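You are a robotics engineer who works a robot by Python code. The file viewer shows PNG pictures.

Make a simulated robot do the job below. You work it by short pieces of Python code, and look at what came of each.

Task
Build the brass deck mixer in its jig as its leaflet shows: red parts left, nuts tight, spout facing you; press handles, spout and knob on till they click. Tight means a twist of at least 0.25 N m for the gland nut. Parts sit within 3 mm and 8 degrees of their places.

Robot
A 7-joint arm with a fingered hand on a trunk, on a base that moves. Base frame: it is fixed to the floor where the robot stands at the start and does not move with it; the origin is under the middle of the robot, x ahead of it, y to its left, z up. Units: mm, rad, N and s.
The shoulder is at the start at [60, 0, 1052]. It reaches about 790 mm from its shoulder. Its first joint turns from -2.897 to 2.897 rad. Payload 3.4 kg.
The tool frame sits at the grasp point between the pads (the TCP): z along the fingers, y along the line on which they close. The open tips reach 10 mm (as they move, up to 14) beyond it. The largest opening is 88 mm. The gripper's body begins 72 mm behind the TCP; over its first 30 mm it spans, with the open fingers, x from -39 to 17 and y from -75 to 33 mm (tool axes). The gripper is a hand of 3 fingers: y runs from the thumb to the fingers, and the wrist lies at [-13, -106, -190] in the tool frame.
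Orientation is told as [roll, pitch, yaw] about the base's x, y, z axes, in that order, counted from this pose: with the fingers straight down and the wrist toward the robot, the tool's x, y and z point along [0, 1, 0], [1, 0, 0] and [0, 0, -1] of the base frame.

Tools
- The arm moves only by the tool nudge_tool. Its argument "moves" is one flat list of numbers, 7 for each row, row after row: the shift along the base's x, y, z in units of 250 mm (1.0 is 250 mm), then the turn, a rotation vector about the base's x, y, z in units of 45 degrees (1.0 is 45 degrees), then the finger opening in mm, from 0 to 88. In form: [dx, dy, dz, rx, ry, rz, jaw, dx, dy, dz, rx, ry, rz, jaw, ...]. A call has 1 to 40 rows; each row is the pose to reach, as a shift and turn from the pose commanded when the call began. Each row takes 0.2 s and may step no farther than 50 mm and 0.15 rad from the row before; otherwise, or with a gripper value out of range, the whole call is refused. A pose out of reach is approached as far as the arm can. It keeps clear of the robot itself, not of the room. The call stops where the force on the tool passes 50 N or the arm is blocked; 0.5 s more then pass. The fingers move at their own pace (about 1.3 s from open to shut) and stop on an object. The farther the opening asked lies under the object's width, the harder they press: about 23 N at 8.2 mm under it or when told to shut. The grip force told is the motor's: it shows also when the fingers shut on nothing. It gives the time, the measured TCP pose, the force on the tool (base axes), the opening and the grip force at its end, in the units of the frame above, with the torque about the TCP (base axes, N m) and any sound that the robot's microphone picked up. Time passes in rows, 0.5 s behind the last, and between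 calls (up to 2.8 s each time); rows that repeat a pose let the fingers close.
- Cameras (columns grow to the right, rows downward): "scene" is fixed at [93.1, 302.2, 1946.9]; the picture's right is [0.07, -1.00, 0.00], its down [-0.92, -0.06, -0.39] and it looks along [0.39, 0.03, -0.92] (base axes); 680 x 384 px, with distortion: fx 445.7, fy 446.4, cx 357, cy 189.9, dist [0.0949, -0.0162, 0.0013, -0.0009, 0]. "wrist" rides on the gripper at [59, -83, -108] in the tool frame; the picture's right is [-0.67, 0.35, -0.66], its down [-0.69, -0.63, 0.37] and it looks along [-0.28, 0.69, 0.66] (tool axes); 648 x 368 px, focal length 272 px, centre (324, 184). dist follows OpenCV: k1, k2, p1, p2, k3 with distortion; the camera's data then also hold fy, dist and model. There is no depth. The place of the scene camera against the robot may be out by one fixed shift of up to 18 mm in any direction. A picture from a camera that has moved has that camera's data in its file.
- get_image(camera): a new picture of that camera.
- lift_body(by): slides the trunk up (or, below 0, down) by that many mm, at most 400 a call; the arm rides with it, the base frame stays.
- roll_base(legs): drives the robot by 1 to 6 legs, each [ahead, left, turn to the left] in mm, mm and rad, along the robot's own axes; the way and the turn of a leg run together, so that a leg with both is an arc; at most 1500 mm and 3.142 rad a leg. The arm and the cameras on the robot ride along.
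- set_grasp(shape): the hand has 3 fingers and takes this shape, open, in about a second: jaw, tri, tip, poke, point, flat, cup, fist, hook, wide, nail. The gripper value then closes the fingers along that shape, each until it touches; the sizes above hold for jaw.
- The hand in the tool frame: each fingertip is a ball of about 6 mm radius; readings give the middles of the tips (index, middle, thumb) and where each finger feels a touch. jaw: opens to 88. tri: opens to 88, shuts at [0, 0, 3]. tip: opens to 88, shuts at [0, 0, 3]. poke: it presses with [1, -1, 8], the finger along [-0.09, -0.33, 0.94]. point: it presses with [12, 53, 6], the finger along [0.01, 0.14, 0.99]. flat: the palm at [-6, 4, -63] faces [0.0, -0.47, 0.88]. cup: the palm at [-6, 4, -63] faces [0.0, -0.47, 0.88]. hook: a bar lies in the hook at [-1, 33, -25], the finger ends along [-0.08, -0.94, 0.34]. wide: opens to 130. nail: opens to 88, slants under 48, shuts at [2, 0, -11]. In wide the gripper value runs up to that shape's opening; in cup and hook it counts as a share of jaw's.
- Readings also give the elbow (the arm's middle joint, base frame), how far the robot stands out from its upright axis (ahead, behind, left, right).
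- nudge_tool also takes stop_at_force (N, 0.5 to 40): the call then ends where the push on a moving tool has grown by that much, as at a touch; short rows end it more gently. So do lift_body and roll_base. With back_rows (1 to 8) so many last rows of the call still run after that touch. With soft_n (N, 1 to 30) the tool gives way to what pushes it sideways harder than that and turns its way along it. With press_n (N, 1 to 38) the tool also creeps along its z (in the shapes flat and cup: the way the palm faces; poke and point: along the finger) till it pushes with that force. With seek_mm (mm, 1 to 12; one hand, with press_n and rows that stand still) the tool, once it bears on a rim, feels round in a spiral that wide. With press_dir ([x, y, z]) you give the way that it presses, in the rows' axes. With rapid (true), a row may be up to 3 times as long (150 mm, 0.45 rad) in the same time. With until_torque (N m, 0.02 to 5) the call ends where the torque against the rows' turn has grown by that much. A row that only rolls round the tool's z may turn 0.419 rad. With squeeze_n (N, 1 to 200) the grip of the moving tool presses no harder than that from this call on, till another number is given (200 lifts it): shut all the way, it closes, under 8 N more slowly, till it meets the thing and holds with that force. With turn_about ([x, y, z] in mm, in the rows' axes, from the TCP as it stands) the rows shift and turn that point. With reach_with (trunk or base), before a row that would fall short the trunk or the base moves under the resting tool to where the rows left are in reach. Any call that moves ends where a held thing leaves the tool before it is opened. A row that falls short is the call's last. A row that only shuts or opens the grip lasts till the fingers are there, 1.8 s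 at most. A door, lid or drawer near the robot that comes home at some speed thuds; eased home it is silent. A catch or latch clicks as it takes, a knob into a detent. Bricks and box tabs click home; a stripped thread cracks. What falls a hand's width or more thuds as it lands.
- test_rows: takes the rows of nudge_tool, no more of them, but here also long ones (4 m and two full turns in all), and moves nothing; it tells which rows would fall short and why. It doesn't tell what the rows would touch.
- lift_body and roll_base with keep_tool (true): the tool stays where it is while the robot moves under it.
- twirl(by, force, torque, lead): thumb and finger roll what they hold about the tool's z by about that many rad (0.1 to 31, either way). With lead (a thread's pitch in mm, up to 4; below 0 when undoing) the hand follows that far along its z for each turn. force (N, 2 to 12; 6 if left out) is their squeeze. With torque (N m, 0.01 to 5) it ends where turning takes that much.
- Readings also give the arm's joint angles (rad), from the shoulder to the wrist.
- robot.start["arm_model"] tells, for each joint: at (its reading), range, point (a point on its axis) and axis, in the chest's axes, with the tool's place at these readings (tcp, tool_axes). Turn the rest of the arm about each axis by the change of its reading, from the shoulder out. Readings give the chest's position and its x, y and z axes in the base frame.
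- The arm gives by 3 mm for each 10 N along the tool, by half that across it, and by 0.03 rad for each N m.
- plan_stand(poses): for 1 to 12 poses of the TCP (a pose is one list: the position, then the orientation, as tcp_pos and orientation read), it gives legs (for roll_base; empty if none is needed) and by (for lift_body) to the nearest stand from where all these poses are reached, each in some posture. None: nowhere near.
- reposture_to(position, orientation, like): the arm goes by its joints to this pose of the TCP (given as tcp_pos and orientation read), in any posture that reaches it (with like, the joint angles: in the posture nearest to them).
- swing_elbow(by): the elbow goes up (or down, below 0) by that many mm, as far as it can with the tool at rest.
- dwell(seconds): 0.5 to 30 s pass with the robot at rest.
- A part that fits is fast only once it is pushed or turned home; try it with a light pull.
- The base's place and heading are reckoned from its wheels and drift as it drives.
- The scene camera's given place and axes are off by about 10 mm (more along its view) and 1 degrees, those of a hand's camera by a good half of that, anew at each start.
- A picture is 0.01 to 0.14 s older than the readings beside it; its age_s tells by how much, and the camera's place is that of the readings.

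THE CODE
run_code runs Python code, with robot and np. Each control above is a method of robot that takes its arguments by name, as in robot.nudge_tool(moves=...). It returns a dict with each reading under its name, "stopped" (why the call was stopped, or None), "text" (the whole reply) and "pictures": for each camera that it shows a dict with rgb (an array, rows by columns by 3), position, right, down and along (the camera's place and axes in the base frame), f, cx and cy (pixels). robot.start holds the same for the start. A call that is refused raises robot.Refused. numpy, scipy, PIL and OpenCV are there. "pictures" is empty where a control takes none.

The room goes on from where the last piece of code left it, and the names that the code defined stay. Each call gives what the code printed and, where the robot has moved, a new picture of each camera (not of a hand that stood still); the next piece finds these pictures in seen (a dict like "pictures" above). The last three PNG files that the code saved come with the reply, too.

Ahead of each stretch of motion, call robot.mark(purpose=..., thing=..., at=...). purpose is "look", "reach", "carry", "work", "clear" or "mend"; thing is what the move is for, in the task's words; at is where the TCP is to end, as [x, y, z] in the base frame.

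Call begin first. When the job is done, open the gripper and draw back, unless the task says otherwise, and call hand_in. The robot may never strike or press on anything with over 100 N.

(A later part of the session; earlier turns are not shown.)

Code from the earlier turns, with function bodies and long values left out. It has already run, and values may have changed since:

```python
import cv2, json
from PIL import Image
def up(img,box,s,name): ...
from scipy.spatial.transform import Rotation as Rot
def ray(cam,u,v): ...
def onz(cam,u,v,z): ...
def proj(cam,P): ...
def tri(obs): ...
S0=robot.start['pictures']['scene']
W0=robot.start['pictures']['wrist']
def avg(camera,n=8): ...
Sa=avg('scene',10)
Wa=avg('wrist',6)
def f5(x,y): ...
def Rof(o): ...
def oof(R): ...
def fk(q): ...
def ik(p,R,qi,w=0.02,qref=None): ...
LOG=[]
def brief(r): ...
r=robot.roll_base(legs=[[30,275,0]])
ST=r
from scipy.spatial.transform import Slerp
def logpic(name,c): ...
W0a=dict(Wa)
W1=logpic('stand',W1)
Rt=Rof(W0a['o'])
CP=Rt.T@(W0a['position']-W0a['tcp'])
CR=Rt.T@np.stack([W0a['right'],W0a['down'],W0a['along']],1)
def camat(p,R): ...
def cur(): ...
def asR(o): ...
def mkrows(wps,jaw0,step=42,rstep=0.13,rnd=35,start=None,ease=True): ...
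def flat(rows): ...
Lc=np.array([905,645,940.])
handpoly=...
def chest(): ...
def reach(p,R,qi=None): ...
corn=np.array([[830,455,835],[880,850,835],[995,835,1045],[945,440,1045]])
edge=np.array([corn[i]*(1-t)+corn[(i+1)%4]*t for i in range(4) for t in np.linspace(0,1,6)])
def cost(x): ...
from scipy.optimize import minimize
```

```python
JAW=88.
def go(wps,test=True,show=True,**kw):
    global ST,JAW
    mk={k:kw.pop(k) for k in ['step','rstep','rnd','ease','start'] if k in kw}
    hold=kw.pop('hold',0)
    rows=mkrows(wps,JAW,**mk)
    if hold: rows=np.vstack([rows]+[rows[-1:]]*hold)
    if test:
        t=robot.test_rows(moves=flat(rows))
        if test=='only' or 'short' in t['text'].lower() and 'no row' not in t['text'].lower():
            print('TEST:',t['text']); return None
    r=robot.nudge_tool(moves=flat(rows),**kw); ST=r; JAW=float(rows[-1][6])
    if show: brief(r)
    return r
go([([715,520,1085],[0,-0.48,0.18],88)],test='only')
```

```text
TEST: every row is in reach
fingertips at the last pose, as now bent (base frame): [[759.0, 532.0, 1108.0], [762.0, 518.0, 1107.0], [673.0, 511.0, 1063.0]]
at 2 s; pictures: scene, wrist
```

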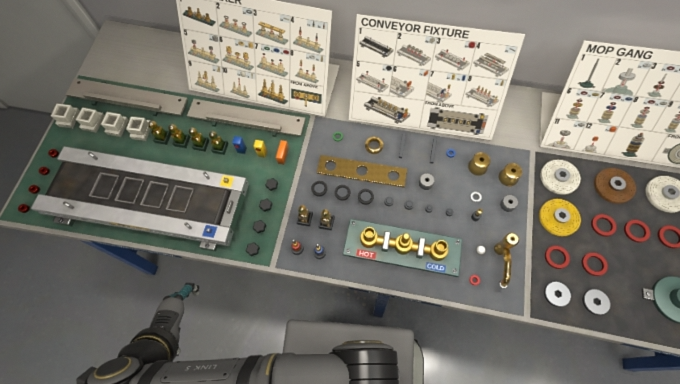

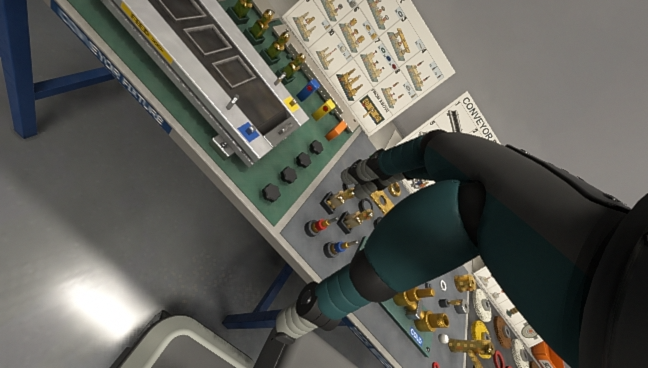

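```python
def go(wps,test=True,show=True,**kw):
    global ST,JAW
    mk={k:kw.pop(k) for k in ['step','rstep','rnd','ease','start'] if k in kw}
    hold=kw.pop('hold',0)
    rows=mkrows(wps,JAW,**mk)
    if hold: rows=np.vstack([rows]+[rows[-1:]]*hold)
    if test:
        t=robot.test_rows(moves=flat(rows))
        if test=='only' or 'every row is in reach' not in t['text']:
            print('TEST:',t['text'])
            if test=='only': return None
            raise RuntimeError('not in reach')
    r=robot.nudge_tool(moves=flat(rows),**kw); ST=r; JAW=float(rows[-1][6])
    if show: brief(r)
    return r
robot.mark(purpose='look',thing='leaflet',at=[715,520,1085])
r=go([([715,520,1085],[0,-0.48,0.18],88)]); print(r['text'])
W2=logpic('leaf',avg('wrist',8))
up(W2['rgb'],(0,0,420,368),3,'a.png')
```

```text
stop: None | t 5.8 tcp [714.8, 521.1, 1086.4] o [-0.001, -0.478, 0.18] F [0.1, 0.4, -0.7] T [-0.05, 0.04, -0.01] gap 87.7 gf 0.1
time_s: 5.8
tcp_pos: [714.8, 521.1, 1086.4]
orientation: [-0.001, -0.478, 0.18]
wrist_force: [0.1, 0.4, -0.7]
ft_torque: [-0.05, 0.04, -0.01]
finger_gap: 87.7
finger_force: 0.1
shape: jaw
fingertips: [[5.2, 49.3, 1.9], [-8.5, 49.7, 3.4], [0.7, -50.1, 1.0]]
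joint angles: [-0.569, 0.642, -0.251, 1.161, -0.375, 0.274, 0.579]
elbow: [248.5, 369.7, 1239.7]
joints allow a turn about the tool's z of: [0.873, -1.047]
trunk travel left (down, up): [-525.0, 65.0]
robot x, y, heading: [29.6, 276.4, 0.002]
stands out: [742.0, 249.0, 292.0, 256.0]
chest position: [28.3, 277.6, 1051.1]
chest axes: [[1.0, -0.0001, 0.0], [0.0001, 1.0, -0.001], [0.0, 0.001, 1.0]]
at 6 s; pictures: scene, wrist, a.png
```

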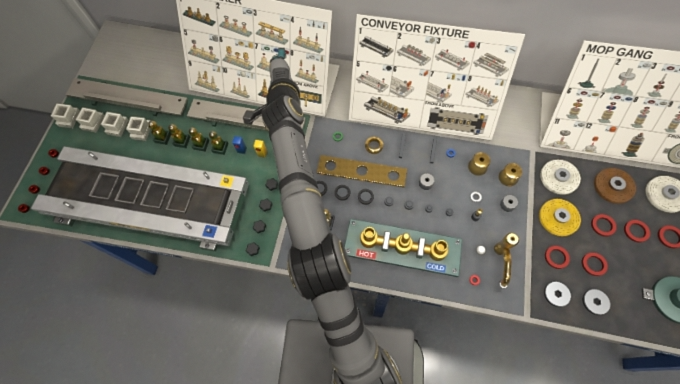

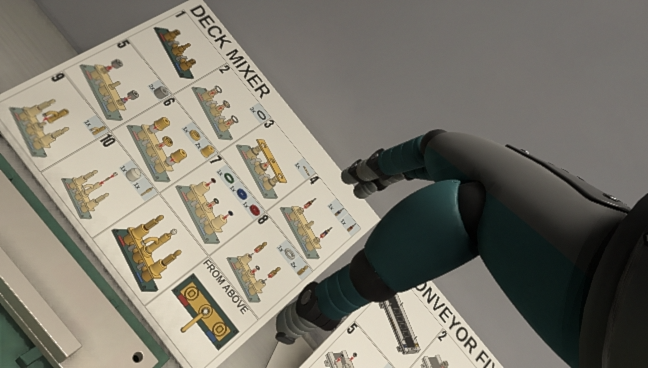

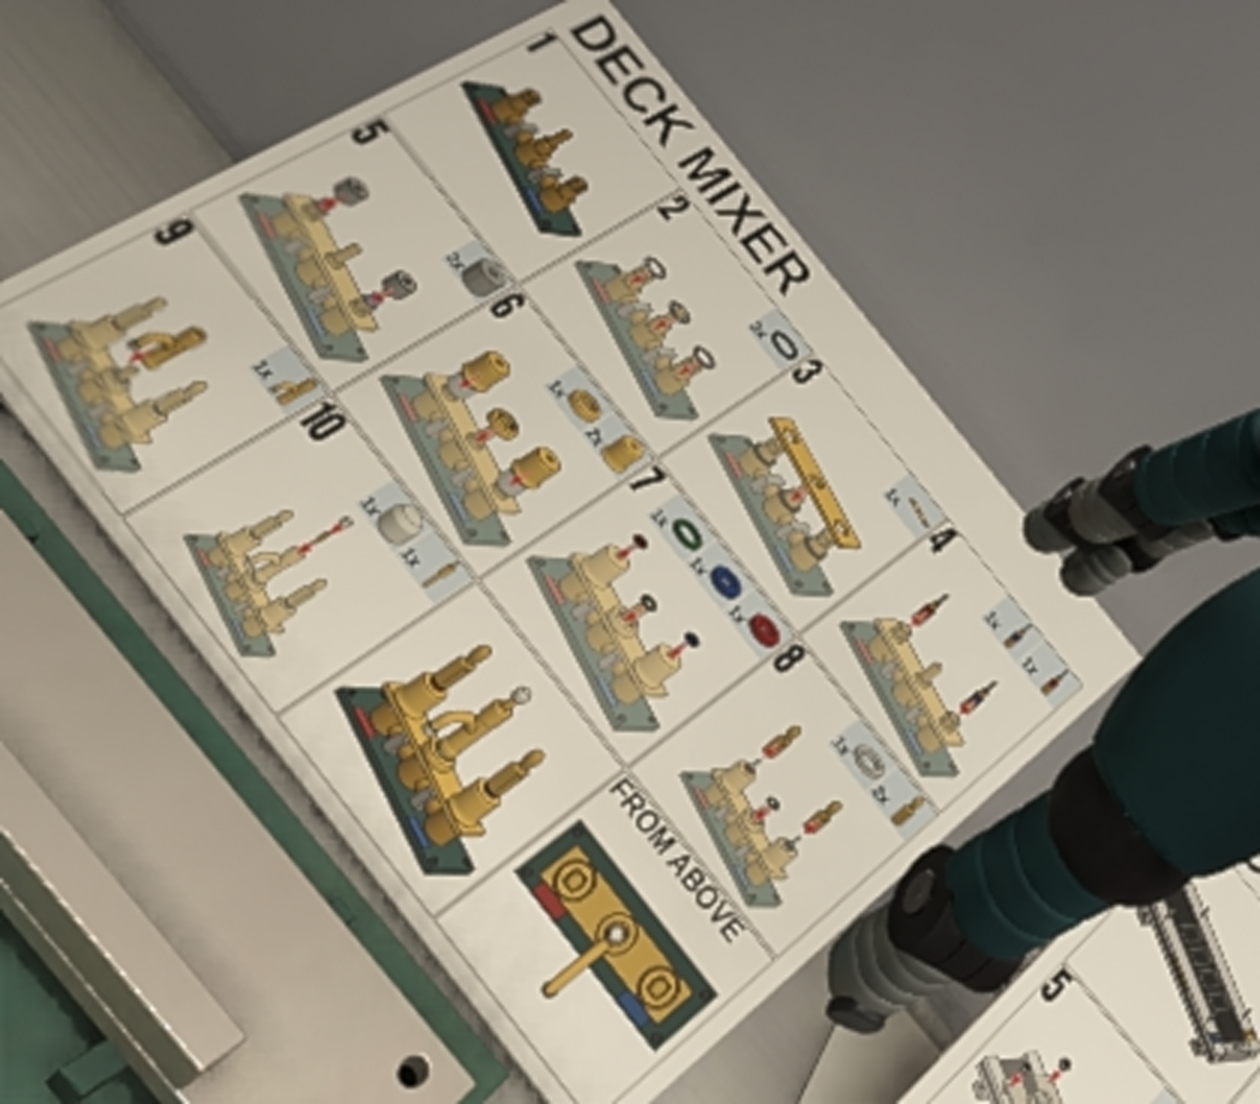

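```python
src=np.array([[550,28],[1083,690],[605,1100],[-2,305]],float)
src=np.array([[550,28],[690,195],[435,915],[125,513]],float)/3-1/3
# grid: (col,row) corners
src=np.array([[550,28],[938,812],[435,915],[125,513]],float)/3-1/3
dst=np.array([[0,0],[4,1],[3,3],[1,3]],float)
src=np.array([[550,28],[938,812],[435,915],[125,513],[388,118],[193,215],[690,195],[800,640],[622,768]],float)/3-1/3
dst=np.array([[0,0],[4,1],[3,3],[1,3],[0,1],[0,2],[1,0],[3,1],[3,2]],float)*[700,560]+20
H,_=cv2.findHomography(src,dst)
im=cv2.warpPerspective(W2['fl'].astype(np.float32),H,(2860,1740),flags=cv2.INTER_LANCZOS4)
im=im+0.8*(im-cv2.GaussianBlur(im,(0,0),8))
im=np.clip(im*1.15,0,255).astype(np.uint8)
Image.fromarray(im[0:1160,0:1440]).save('a.png');Image.fromarray(im[0:1160,1400:]).save('b.png');Image.fromarray(cv2.resize(im[1120:,:],None,fx=0.7,fy=0.7)).save('c.png')
```

```text
at 6 s; pictures: a.png, b.png
```

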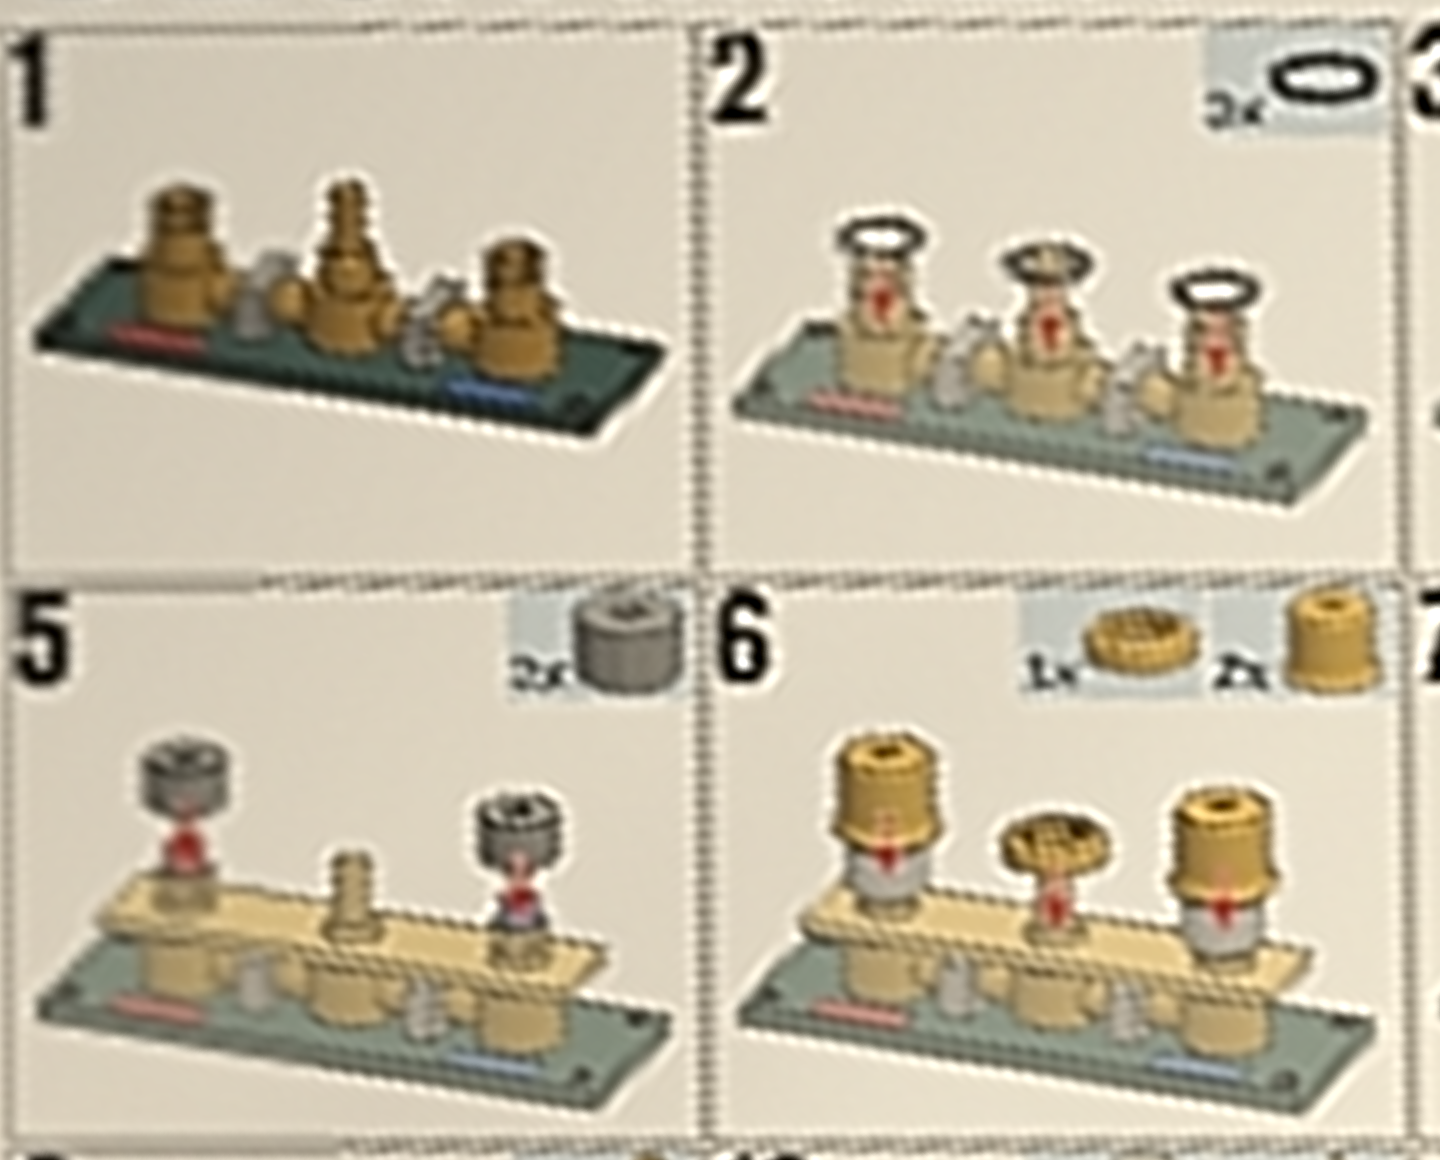

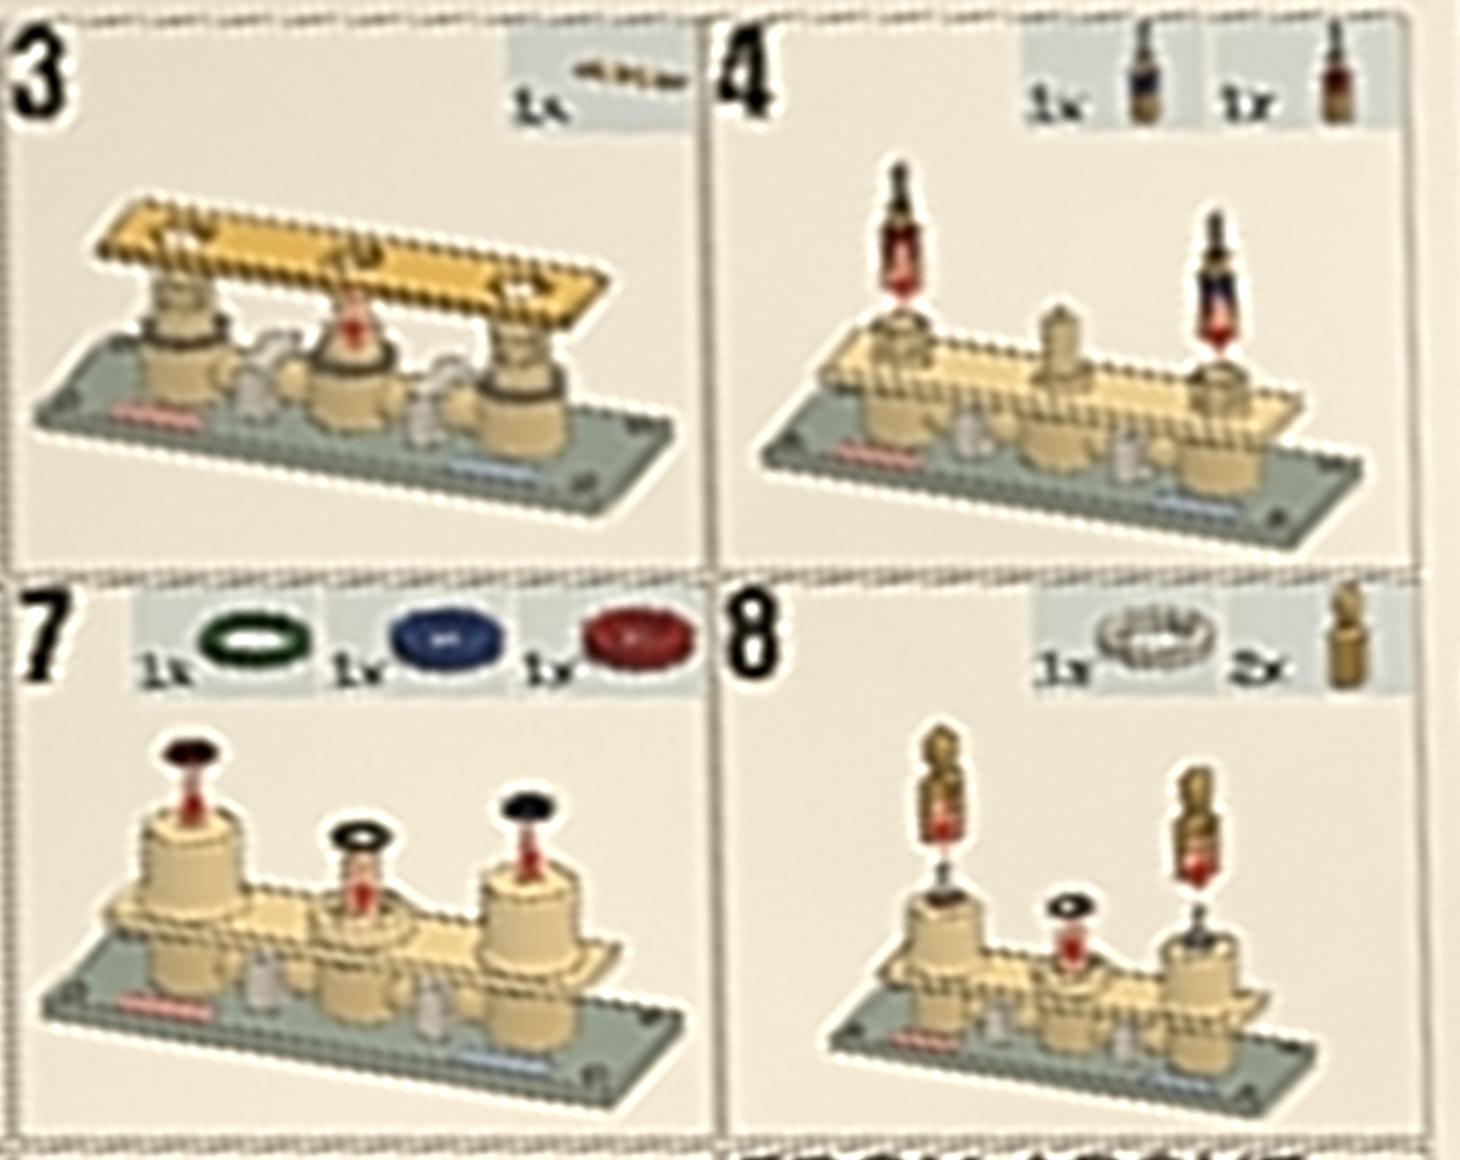

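```python
Image.fromarray(im[1120:,:1440]).save('a.png');Image.fromarray(im[1120:,1400:]).save('b.png')
```

```text
at 6 s; pictures: a.png, b.png
```

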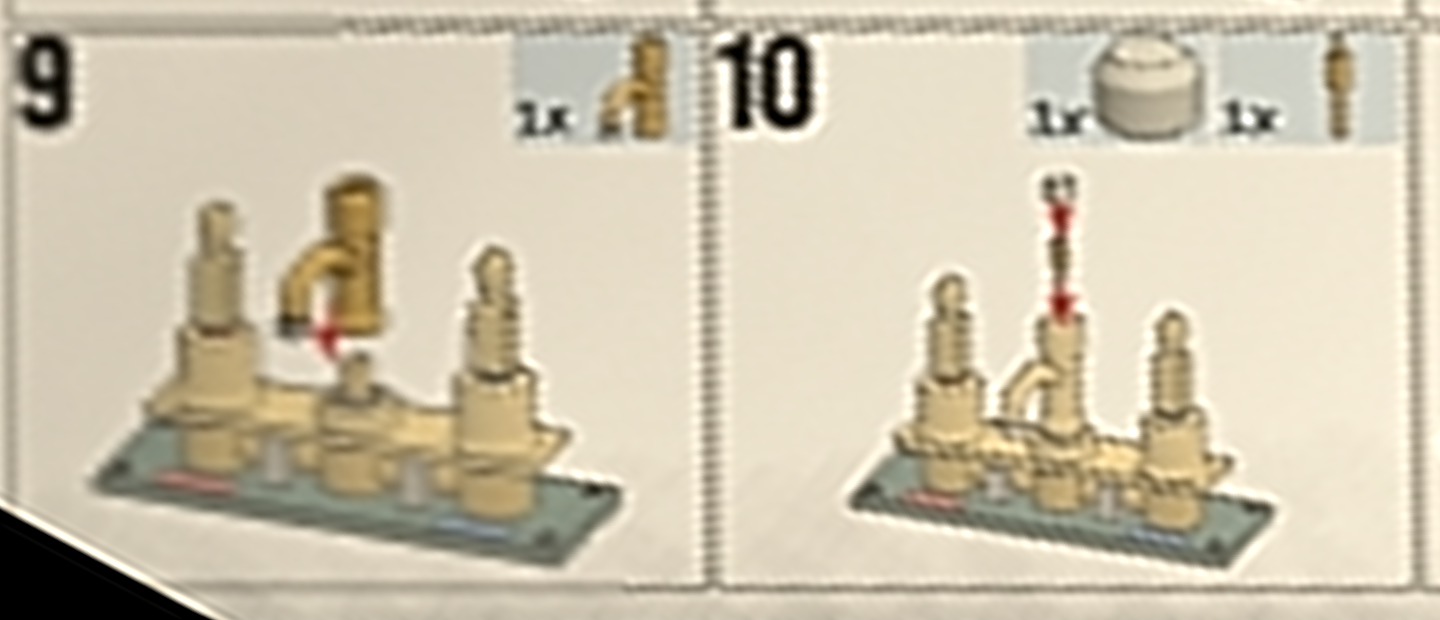

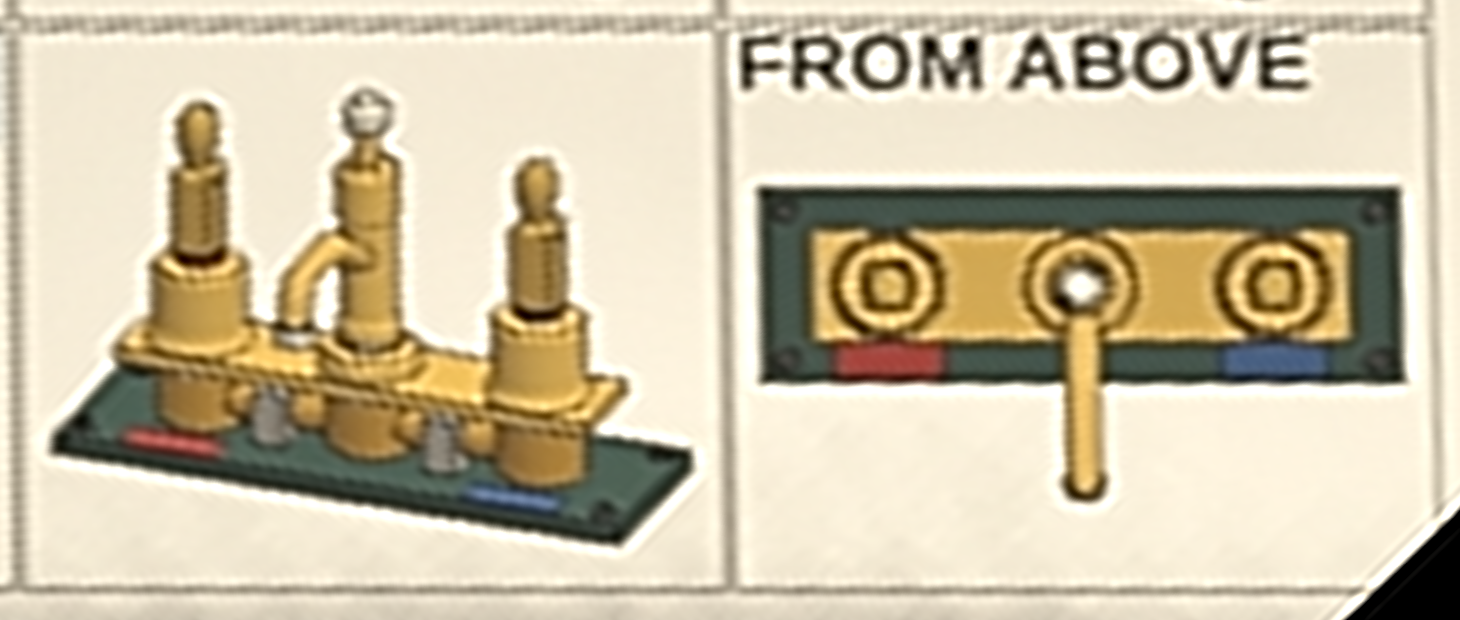

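```python
robot.mark(purpose='reach',thing='gasket',at=[590,420,950])
r=go([([590,420,950],[0,0,0.0],88)]); print(r['joint angles'])
W3=logpic('g1far',avg('wrist',6))
up(W3['rgb'],(60,0,460,368),3,'a.png')
```

```text
stop: None | t 8.4 tcp [591.3, 417.3, 951.8] o [0.005, 0.004, 0.0] F [1.0, 0.5, 0.4] T [0.02, 0.01, 0.0] gap 87.7 gf 0.0
[-0.475, 0.417, -0.201, 1.716, -0.26, 0.412, 0.525]
at 8 s; pictures: scene, wrist, a.png
```

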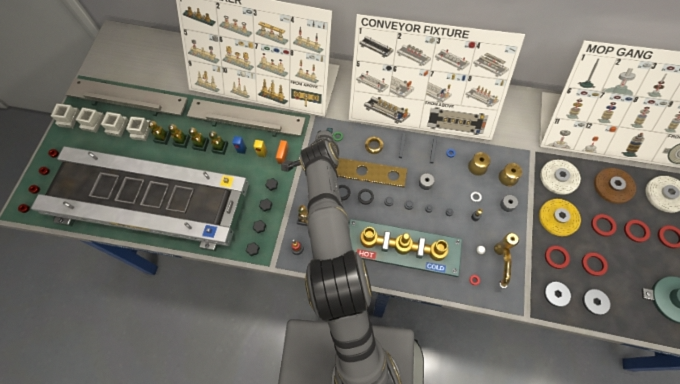

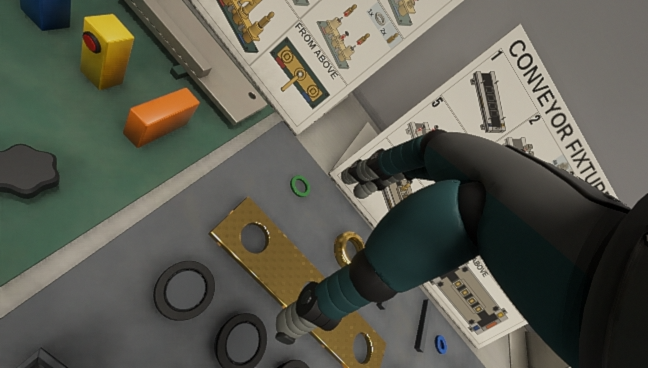

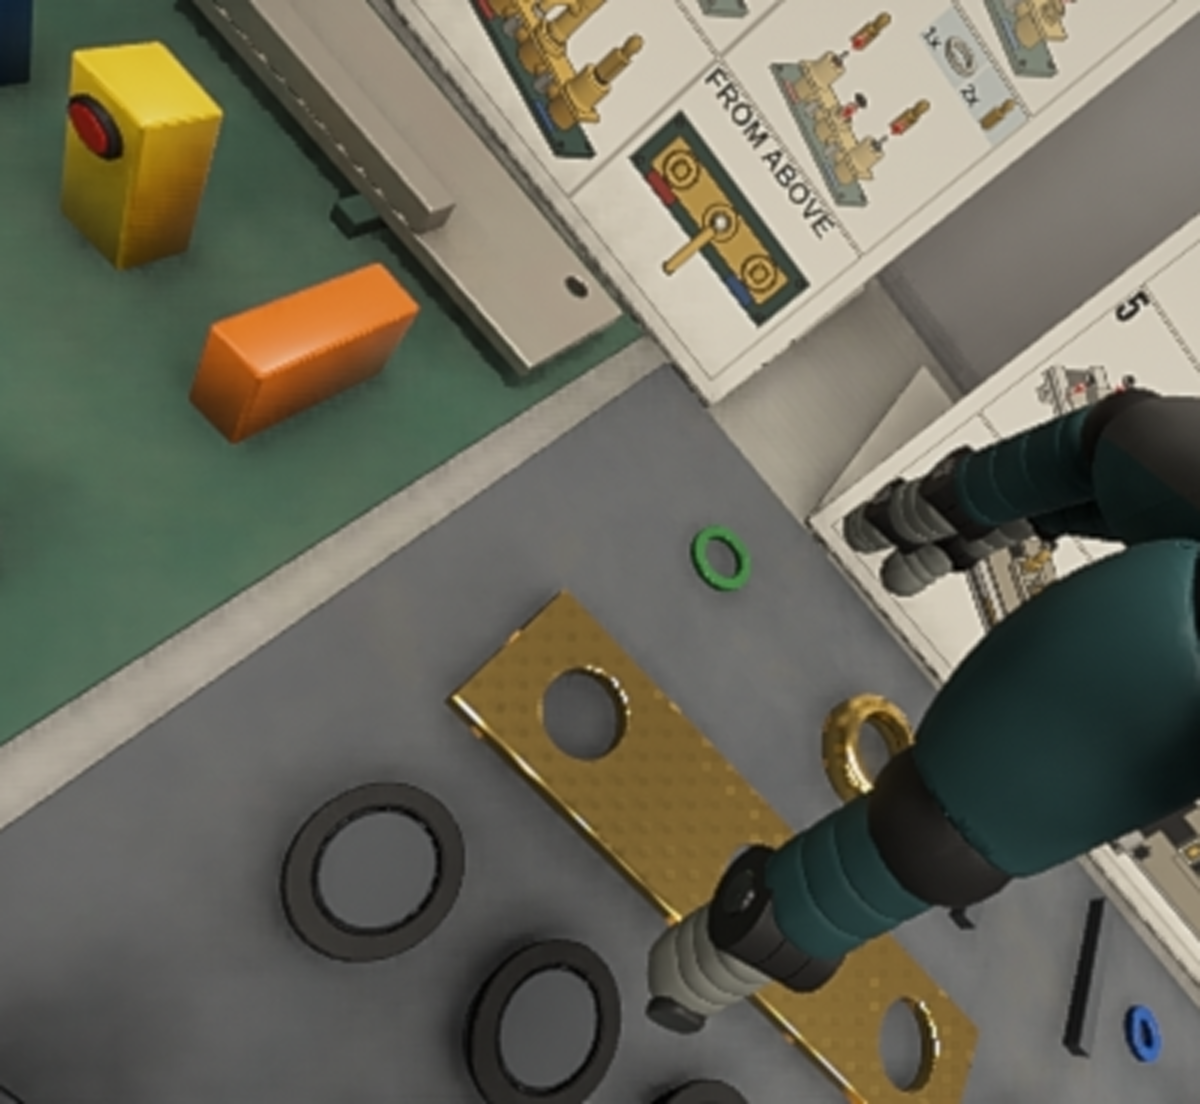

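```python
def show(c,box,s,name,pts=None,curves=None,gain=1.0,grid=0):
    x0,y0,x1,y1=box
    src=c['fl'] if 'fl' in c else c['rgb'].astype(float)
    a=cv2.resize(src[y0:y1,x0:x1].astype(np.float32),None,fx=s,fy=s,interpolation=cv2.INTER_CUBIC)
    a=np.clip(255*(np.clip(a,0,255)/255)**(1/gain),0,255).astype(np.uint8).copy()
    T=lambda uv:((np.array(uv)-[x0,y0]+0.5)*s-0.5)
    if grid:
        for u in range((x0//grid+1)*grid,x1,grid):
            X=int(round(T([u,0])[0])); cv2.line(a,(X,0),(X,8),(255,255,0),1); cv2.putText(a,str(u),(X-12,20),0,0.4,(255,255,0),1)
        for v in range((y0//grid+1)*grid,y1,grid):
            Y=int(round(T([0,v])[1])); cv2.line(a,(0,Y),(8,Y),(255,255,0),1); cv2.putText(a,str(v),(10,Y+4),0,0.4,(255,255,0),1)
    if curves is not None:
        for k,cu in enumerate(curves):
            col=[(255,0,0),(0,255,255),(255,0,255),(0,255,0)][k%4]
            for q in T(cu): cv2.circle(a,(int(round(q[0]*16)),int(round(q[1]*16))),14,col,-1,cv2.LINE_AA,4)
    if pts is not None:
        for q in T(pts): cv2.drawMarker(a,(int(round(q[0])),int(round(q[1]))),(255,0,0),cv2.MARKER_CROSS,10,1)
    Image.fromarray(a).save(name)
def circ(x,y,z,r,n=48):
    t=np.linspace(0,2*np.pi,n,endpoint=False); return np.stack([x+r*np.cos(t),y+r*np.sin(t),np.full(n,z)],1)
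def sph(c,P,r,n=32):
    d=np.array(P)-c['position'];d/=np.linalg.norm(d);a=np.cross(d,[0,0,1.]);a/=np.linalg.norm(a);b=np.cross(d,a)
    t=np.linspace(0,2*np.pi,n,endpoint=False); return proj(c,P+r*(np.outer(np.cos(t),a)+np.outer(np.sin(t),b)))
p,R=cur()
tips=[p+R@np.array(t) for t in ST['fingertips']]
show(W3,(250,130,430,360),5,'a.png',curves=[sph(W3,t,6) for t in tips],gain=1.4,grid=20)
show(W3,(140,160,330,368),6,'b.png',gain=1.5,grid=20)
show(W0a,(250,60,370,160),10,'c.png',gain=1.4,grid=10)
for c in LOG:
    Rt=Rof(c['o']); print(Rt.T@(c['position']-c['tcp']), Rot.from_matrix(Rt.T@np.stack([c['right'],c['down'],c['along']],1)@CR.T).as_rotvec()*1000)
```

```text
[  59.79  -83.59 -108.14] [-0.  0.  0.]
[  58.77  -83.57 -108.73] [ 1.1   0.05 -0.46]
[  59.35  -83.3  -107.64] [ 1.51  2.93 -2.08]
[  59.84  -82.03 -107.17] [-2.12  0.54  1.32]
at 8 s; pictures: a.png, b.png, c.png
```

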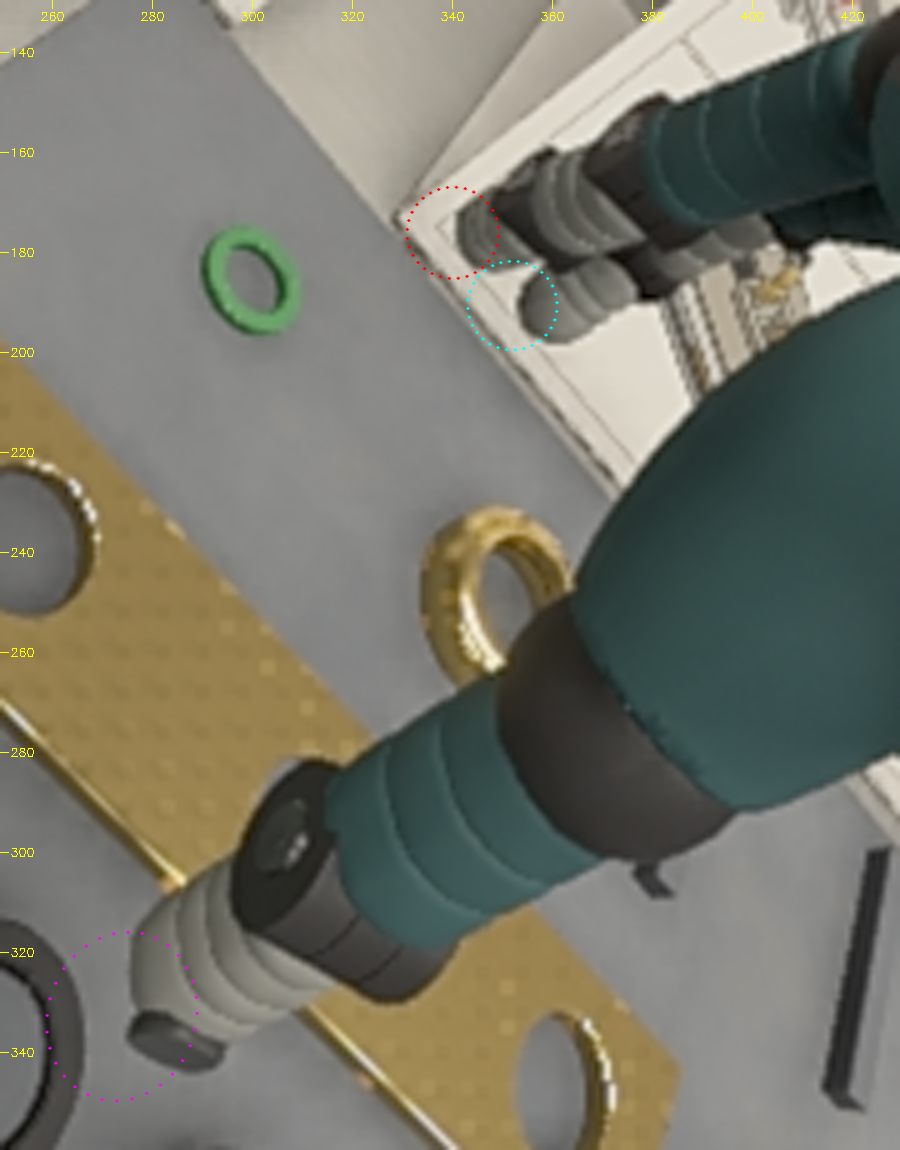

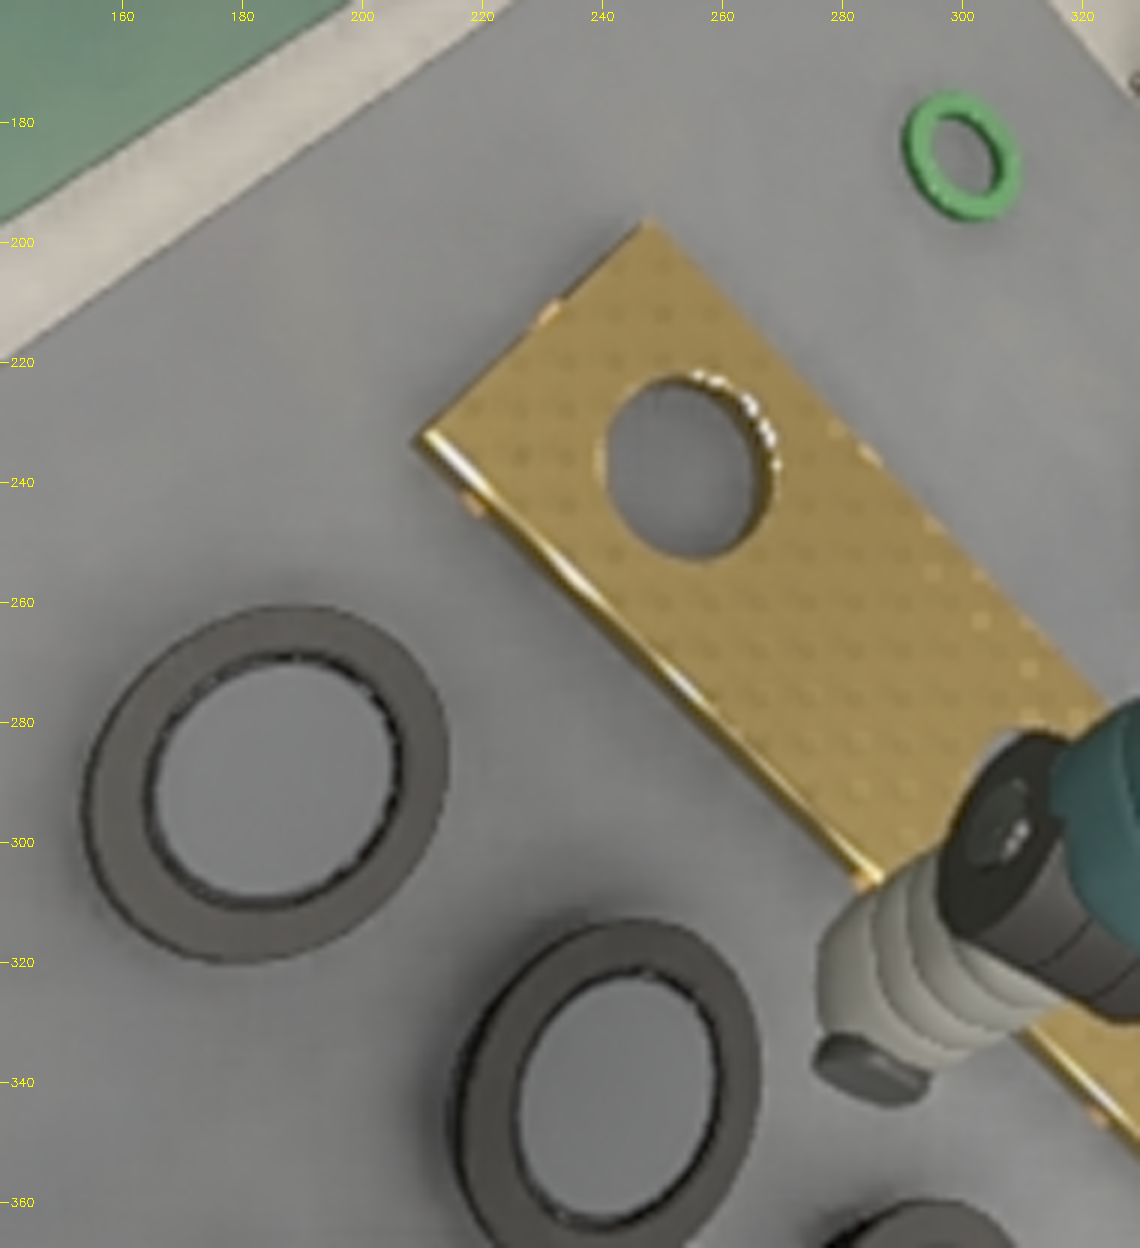

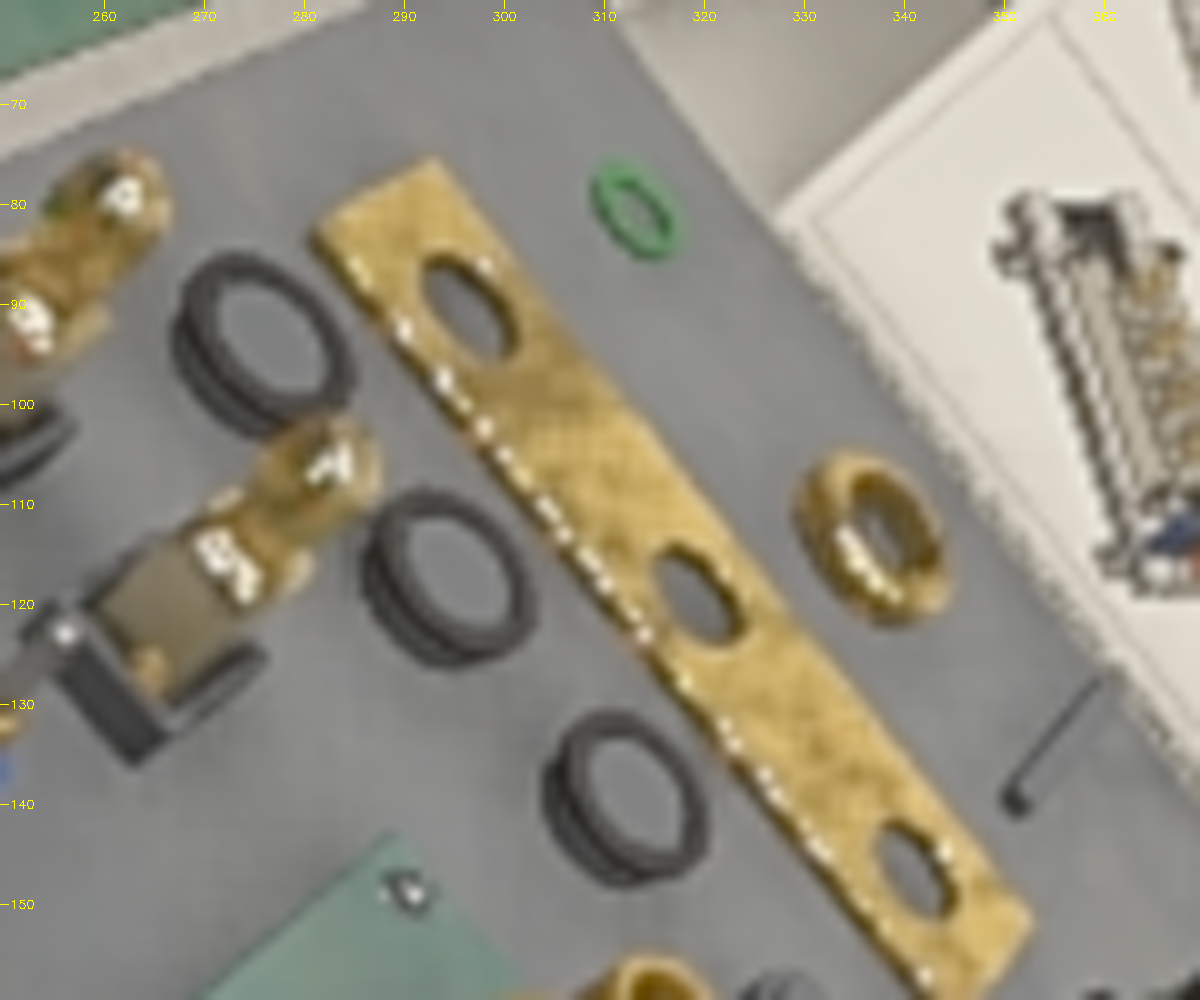

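```python
from scipy.ndimage import map_coordinates, gaussian_filter
CPn=np.array([59.4,-83.1,-107.9])
Ms=[Rof(c['o']).T@np.stack([c['right'],c['down'],c['along']],1) for c in LOG]
CRn=Rot.from_matrix(Ms).mean().as_matrix()
V={c['name']:c for c in LOG}; Sa['name']='S'; V['S']=Sa
PAR={};PRI={}
def par(n,v,s=None,force=False):
    if n not in PAR or force: PAR[n]=float(v); PRI[n]=(float(v),s)
for k in 'xyz': par('he'+k,0,5); par('hr'+k,0,0.012); par('se'+k,0,14); par('sr'+k,0,0.018); par('be'+k,0,3 if k!='z' else 0.3)
par('br',0,0.003); par('hf',0,0.004); par('sf',0,0.004); par('hk',0,0.002)
def toolpose(c):
    M=Rot.from_matrix(np.stack([c['right'],c['down'],c['along']],1)).as_matrix()
    Ra=M@CRn.T; pa=c['position']-Ra@CPn
    if c.get('tcp') is not None:
        Rb=Rof(c['o']); R=Rot.from_matrix([Ra,Rb]).mean().as_matrix(); return (pa+c['tcp'])/2,R
    return pa,Ra
def rv(v): return cv2.Rodrigues(np.array(v,float))[0]
def tp(name,P=None):
    P=PAR if P is None else P; c=V[name]
    if 'tp' not in c: c['tp']=toolpose(c)
    p,R=c['tp']
    if name+'_x' in P:
        p=p+[P[name+'_'+k] for k in 'xyz']; R=rv([P[name+'_r'+k] for k in 'xyz'])@R
    if name=='start':
        B=rv([0,0,P['br']]); p=B@p+[P['be'+k] for k in 'xyz']; R=B@R
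    return p,R
def camtool(p,R,P=None):
    P=PAR if P is None else P
    M=R@rv([P['hr'+k] for k in 'xyz'])@CRn
    return dict(position=p+R@(CPn+[P['he'+k] for k in 'xyz']),right=M[:,0],down=M[:,1],along=M[:,2],f=272.5*(1+P['hf']),cx=323.5,cy=183.5)
def cam(name,P=None):
    P=PAR if P is None else P; c=V[name]
    if name[0]=='S':
        M=rv([P['sr'+k] for k in 'xyz'])@Rot.from_matrix(np.stack([c['right'],c['down'],c['along']],1)).as_matrix()
        d=dict(position=c['position']+[P['se'+k] for k in 'xyz'],right=M[:,0],down=M[:,1],along=M[:,2],f=c['f']*(1+P['sf']),fy=c['fy']*(1+P['sf']),cx=c['cx']-.5,cy=c['cy']-.5,dist=c['dist'])
    else: d=camtool(*tp(name,P),P)
    d['fl']=c['fl']; d['rgb']=c['rgb']; return d
def addview(name):
    for k in 'xyz': par(name+'_'+k,0,0.45); par(name+'_r'+k,0,0.0013)
for n in ['start','stand','leaf','g1far']: addview(n)
OB=[]
def val(P,n): return P[n] if isinstance(n,str) else (n(P) if callable(n) else n)
TT=np.linspace(0,2*np.pi,8,endpoint=False)
def rays(c,uv):
    uv=np.atleast_2d(np.array(uv,float))
    if c.get('dist') is not None:
        K=np.array([[c['f'],0,c['cx']],[0,c['fy'],c['cy']],[0,0,1]]); xy=cv2.undistortPoints(uv[None],K,np.array(c['dist'],float)).reshape(-1,2)
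    else: xy=(uv-[c['cx'],c['cy']])/c['f']
    return xy[:,:1]*c['right']+xy[:,1:]*c['down']+c['along']
def bp(c,uv,z):
    d=rays(c,uv); return c['position']+d*((z-c['position'][2])/d[:,2])[:,None]
def circres(c,x,y,z,r,uv):
    f=lambda q:np.linalg.norm(bp(c,q,z)[:,:2]-[x,y],axis=1)-r
    e=f(uv); g=np.hypot(f(uv+[.3,0])-e,f(uv+[0,.3])-e)/.3; return e/np.maximum(g,1e-3)
def obres(o,c,P):
    if o['k']=='pt': return (proj(c,[val(P,n) for n in o['n']])[0]-o['uv'])/o['s']
    if o['k']=='tool':
        return (proj(camtool(np.zeros(3),np.eye(3),P),[val(P,n) for n in o['n']])[0]-o['uv'])/o['s']
    if o['k']=='circ': return circres(c,*[val(P,n) for n in o['n']],o['uv'])/(o['s']*np.sqrt(max(1,len(o['uv'])/6)))
    if o['k']=='fn': return np.atleast_1d(o['f'](P,c))
class Track(dict):
    def __init__(s,d): super().__init__(d); s.used=set()
    def __getitem__(s,k): s.used.add(k); return super().__getitem__(k)
def solve(it=8,only=None,verbose=True):
    deps=[];vd={}
    for o in OB:
        t=Track(PAR); c=cam(o['v'],t) if o['v'] else None; vd[o['v']]=set(t.used); obres(o,c,t); deps.append(t.used)
    names=sorted(set().union(*deps)) if only is None else list(only); ix={n:i for i,n in enumerate(names)}
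    for k in range(it):
        A=np.zeros((len(names),)*2);b=np.zeros(len(names));cc={};tot=0
        def gc(v,n,h):
            if not v: return None
            key=(v,n if n in vd[v] else None)
            if key not in cc: cc[key]=cam(v)
            return cc[key]
        for o,dp in zip(OB,deps):
            ns=[n for n in dp if n in ix]
            if not ns: continue
            r0=obres(o,gc(o['v'],None,0),PAR); J=np.zeros((len(r0),len(ns))); o['r']=r0
            for j,n in enumerate(ns):
                h=1e-5 if (PRI[n][1] or 1)<0.2 else 1e-2
                PAR[n]+=h; J[:,j]=(obres(o,gc(o['v'],n,h),PAR)-r0)/h; PAR[n]-=h
            sc_=np.sqrt(max(1,len(r0)/6)) if o['k']=='circ' else 1
            w=1/(1+(r0*sc_/2.5)**2) if k>=2 else np.ones(len(r0)); ii=[ix[n] for n in ns]
            A[np.ix_(ii,ii)]+=J.T@(J*w[:,None]); b[ii]+=J.T@(w*r0); tot+=np.sum(w*r0**2)
        for n,i in ix.items():
            m,s=PRI[n]; s=s or 300; A[i,i]+=1/s**2; b[i]+=(PAR[n]-m)/s**2
        dx=-np.linalg.solve(A,b)
        for n,i in ix.items(): PAR[n]+=dx[i]
    C=np.linalg.inv(A); global SD; SD={n:np.sqrt(C[i,i]) for n,i in ix.items()}
    if verbose:
        print('chi',round(tot,1),'n',len(OB))
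        for o in OB:
            if 'r' in o and np.sqrt(np.sum(o['r']**2))>4.5: print(' big',o['v'],o['k'],o.get('n'),np.sqrt(np.sum(o['r']**2)).round(1))
def pr(*ns):
    print('  '.join(f"{n}={PAR[n]:.4g}" + (f"±{SD[n]:.2g}" if n in SD else '') if abs(PAR[n])<100 else f"{n}={PAR[n]:.1f}"+(f"±{SD[n]:.1f}" if n in SD else '') for n in ns))
def addpt(n,obs,s=0.4,z=None,init=None):
    if n+'x' not in PAR:
        X=init if init is not None else tri([(cam(v),u,w) for v,u,w in obs])[0]
        par(n+'x',X[0]);par(n+'y',X[1]); par(z or n+'z',X[2])
    for v,u,w in obs: OB.append(dict(k='pt',v=v,n=(n+'x',n+'y',z or n+'z'),uv=np.array([u,w],float),s=s))
# automatic matches on the leaflet plane
A_=np.array([812,435,806.]);B_=np.array([862,850,806.]);C_=np.array([950,418,1071.]);nl=np.cross(B_-A_,C_-A_);nl/=np.linalg.norm(nl)
def onplane(c,uv,A,n):
    d=rays(c,uv); return c['position']+d*(((A-c['position'])@n)/(d@n))[:,None]
def gray(c): return c['fl'].mean(2).astype(np.float32)
def match(ref,uv,v,A,n,half=7,srch=9):
    cr=cam(ref);cv_=cam(v);X=onplane(cr,uv,A,n);u0=proj(cv_,X)[0];h,w=cv_['fl'].shape[:2]
    if not(half+2<u0[0]<w-half-2 and half+2<u0[1]<h-half-2): return None
    if v[0]!='S' and cv2.pointPolygonTest(handpoly,tuple(map(float,u0)),True)>-half-3: return None
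    k=4;g=np.arange(-half*k,half*k+1)/k;G=np.stack(np.meshgrid(g,g),-1).reshape(-1,2)
    q=proj(cr,onplane(cv_,u0+G,A,n));T=map_coordinates(gray(cr),[q[:,1],q[:,0]],order=3,mode='nearest').reshape(len(g),-1);T=gaussian_filter(T,1.5)
    g2=np.arange(-(half+srch)*k,(half+srch)*k+1)/k;G2=np.stack(np.meshgrid(g2,g2),-1).reshape(-1,2)+u0
    I=map_coordinates(gray(cv_),[G2[:,1],G2[:,0]],order=3,mode='nearest').reshape(len(g2),-1)
    m=cv2.matchTemplate(I.astype(np.float32),T.astype(np.float32),cv2.TM_CCOEFF_NORMED);j,i=np.unravel_index(m.argmax(),m.shape)
    if m.max()<0.8 or min(i,j)==0 or max(i,j)==len(m)-1: return None
    di=(m[j,i-1]-m[j,i+1])/(2*(m[j,i-1]-2*m[j,i]+m[j,i+1]));dj=(m[j-1,i]-m[j+1,i])/(2*(m[j-1,i]-2*m[j,i]+m[j+1,i]))
    return u0+(np.array([i+di,j+dj])/k-srch)
Lp=[(175,52),(98,85),(35,130),(215,110),(155,150),(82,195),(255,178),(203,212),(135,258),(305,235),(245,275),(190,293),(220,330),(242,194),(290,255),(195,140)]
for i,uv in enumerate(Lp):
    obs=[('leaf',)+uv]
    for v in ['start','stand','g1far','S']:
        m=match('leaf',uv,v,A_,nl,half=6 if v!='g1far' else 9)
        if m is not None: obs.append((v,m[0],m[1]))
    print(i,[o[0] for o in obs])
    if len(obs)>2: addpt('L%d'%i,obs,s=0.35)
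solve(); pr('hex','hey','hez','hrx','hry','hrz','hf')
```

```text
0 ['leaf', 'S']
1 ['leaf', 'S']
2 ['leaf', 'stand', 'S']
3 ['leaf', 'stand', 'S']
4 ['leaf', 'stand', 'S']
5 ['leaf', 'stand', 'S']
6 ['leaf', 'stand', 'S']
7 ['leaf', 'stand', 'S']
8 ['leaf', 'stand', 'g1far', 'S']
9 ['leaf', 'stand', 'S']
10 ['leaf', 'start', 'stand', 'g1far', 'S']
11 ['leaf', 'start', 'stand', 'g1far', 'S']
12 ['leaf', 'start', 'stand', 'g1far', 'S']
13 ['leaf', 'stand', 'S']
14 ['leaf', 'stand', 'g1far', 'S']
15 ['leaf', 'stand', 'S']
chi 4.1 n 50
hex=0.4922±4.5  hey=-4.75±2.4  hez=-1.21±3.1  hrx=0.002665±0.0025  hry=-0.001911±0.0033  hrz=-0.01057±0.0019  hf=-0.001247±0.0037
at 8 s; pictures: none, as the robot has not moved
```

```python
def edges(v,X,pol=0,srch=2.5,arc=None,n=48,shift=(0,0),ch=None,thr=4,sm=0.5):
    """X=(x,y,z,r); pol +1: brighter outward; arc=(a0,a1) degrees in image, clockwise from +u"""
    c=cam(v) if isinstance(v,str) else v; uv=proj(c,circ(*X,n=n))+shift; cen=uv.mean(0)
    t=np.roll(uv,-1,0)-np.roll(uv,1,0);nr=np.stack([t[:,1],-t[:,0]],1);nr/=np.linalg.norm(nr,axis=1)[:,None];nr*=np.sign(np.sum(nr*(uv-cen),1))[:,None]
    I=c['fl'].mean(2) if ch is None else c['fl']@np.array(ch,float)
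    s=np.arange(-srch-1,srch+1.01,0.1);out=[]
    arcs=[] if arc is None else ([arc] if np.isscalar(arc[0]) else arc)
    for q,m in zip(uv,nr):
        a=np.degrees(np.arctan2(*(q-cen)[::-1]))
        if arcs and not any((a-a0)%360<=(a1-a0)%360 for a0,a1 in arcs): continue
        if not(2<q[0]<I.shape[1]-3 and 2<q[1]<I.shape[0]-3): continue
        pr_=np.mean([map_coordinates(I,[q[1]+s*m[1]+k*m[0],q[0]+s*m[0]-k*m[1]],order=3,mode='nearest') for k in (-.6,0,.6)],0)
        g=np.gradient(gaussian_filter(pr_,sm*10*0.6),0.1); g=np.abs(g) if pol==0 else g*pol
        i=10+np.argmax(g[10:-10])
        if g[i]>thr and 10<i<len(s)-11: out.append(q+s[i]*m)
    return np.array(out).reshape(-1,2)
def ctrshift(v,X,uv): return np.array(uv)-proj(cam(v),circ(*X)).mean(0)
def addcirc(v,n,s=0.3,at=None,**kw):
    X=[val(PAR,k) for k in n]
    if at is not None: kw['shift']=ctrshift(v,X,at)
    e=edges(v,X,**kw)
    if len(e)>=4: OB.append(dict(k='circ',v=v,n=n,uv=e,s=s))
    else: print('few edges',v,n)
    return e
def drop(v=None,n0=None):
    OB[:]=[o for o in OB if not((v is None or o['v']==v) and (n0 is None or (o.get('n') and o['n'][0]==n0)))]
def obs_of(v): return [o['uv'] for o in OB if o['v']==v and o['k']=='circ']
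show(cam('start'),(255,135,385,275),8,'a.png',gain=1.3,grid=10)
show(cam('S'),(338,212,468,282),10,'b.png',gain=1.1,grid=10)
show(cam('S'),(305,125,415,210),12,'c.png',gain=1.2,grid=10)
```

```text
at 8 s; pictures: a.png, b.png, c.png
```

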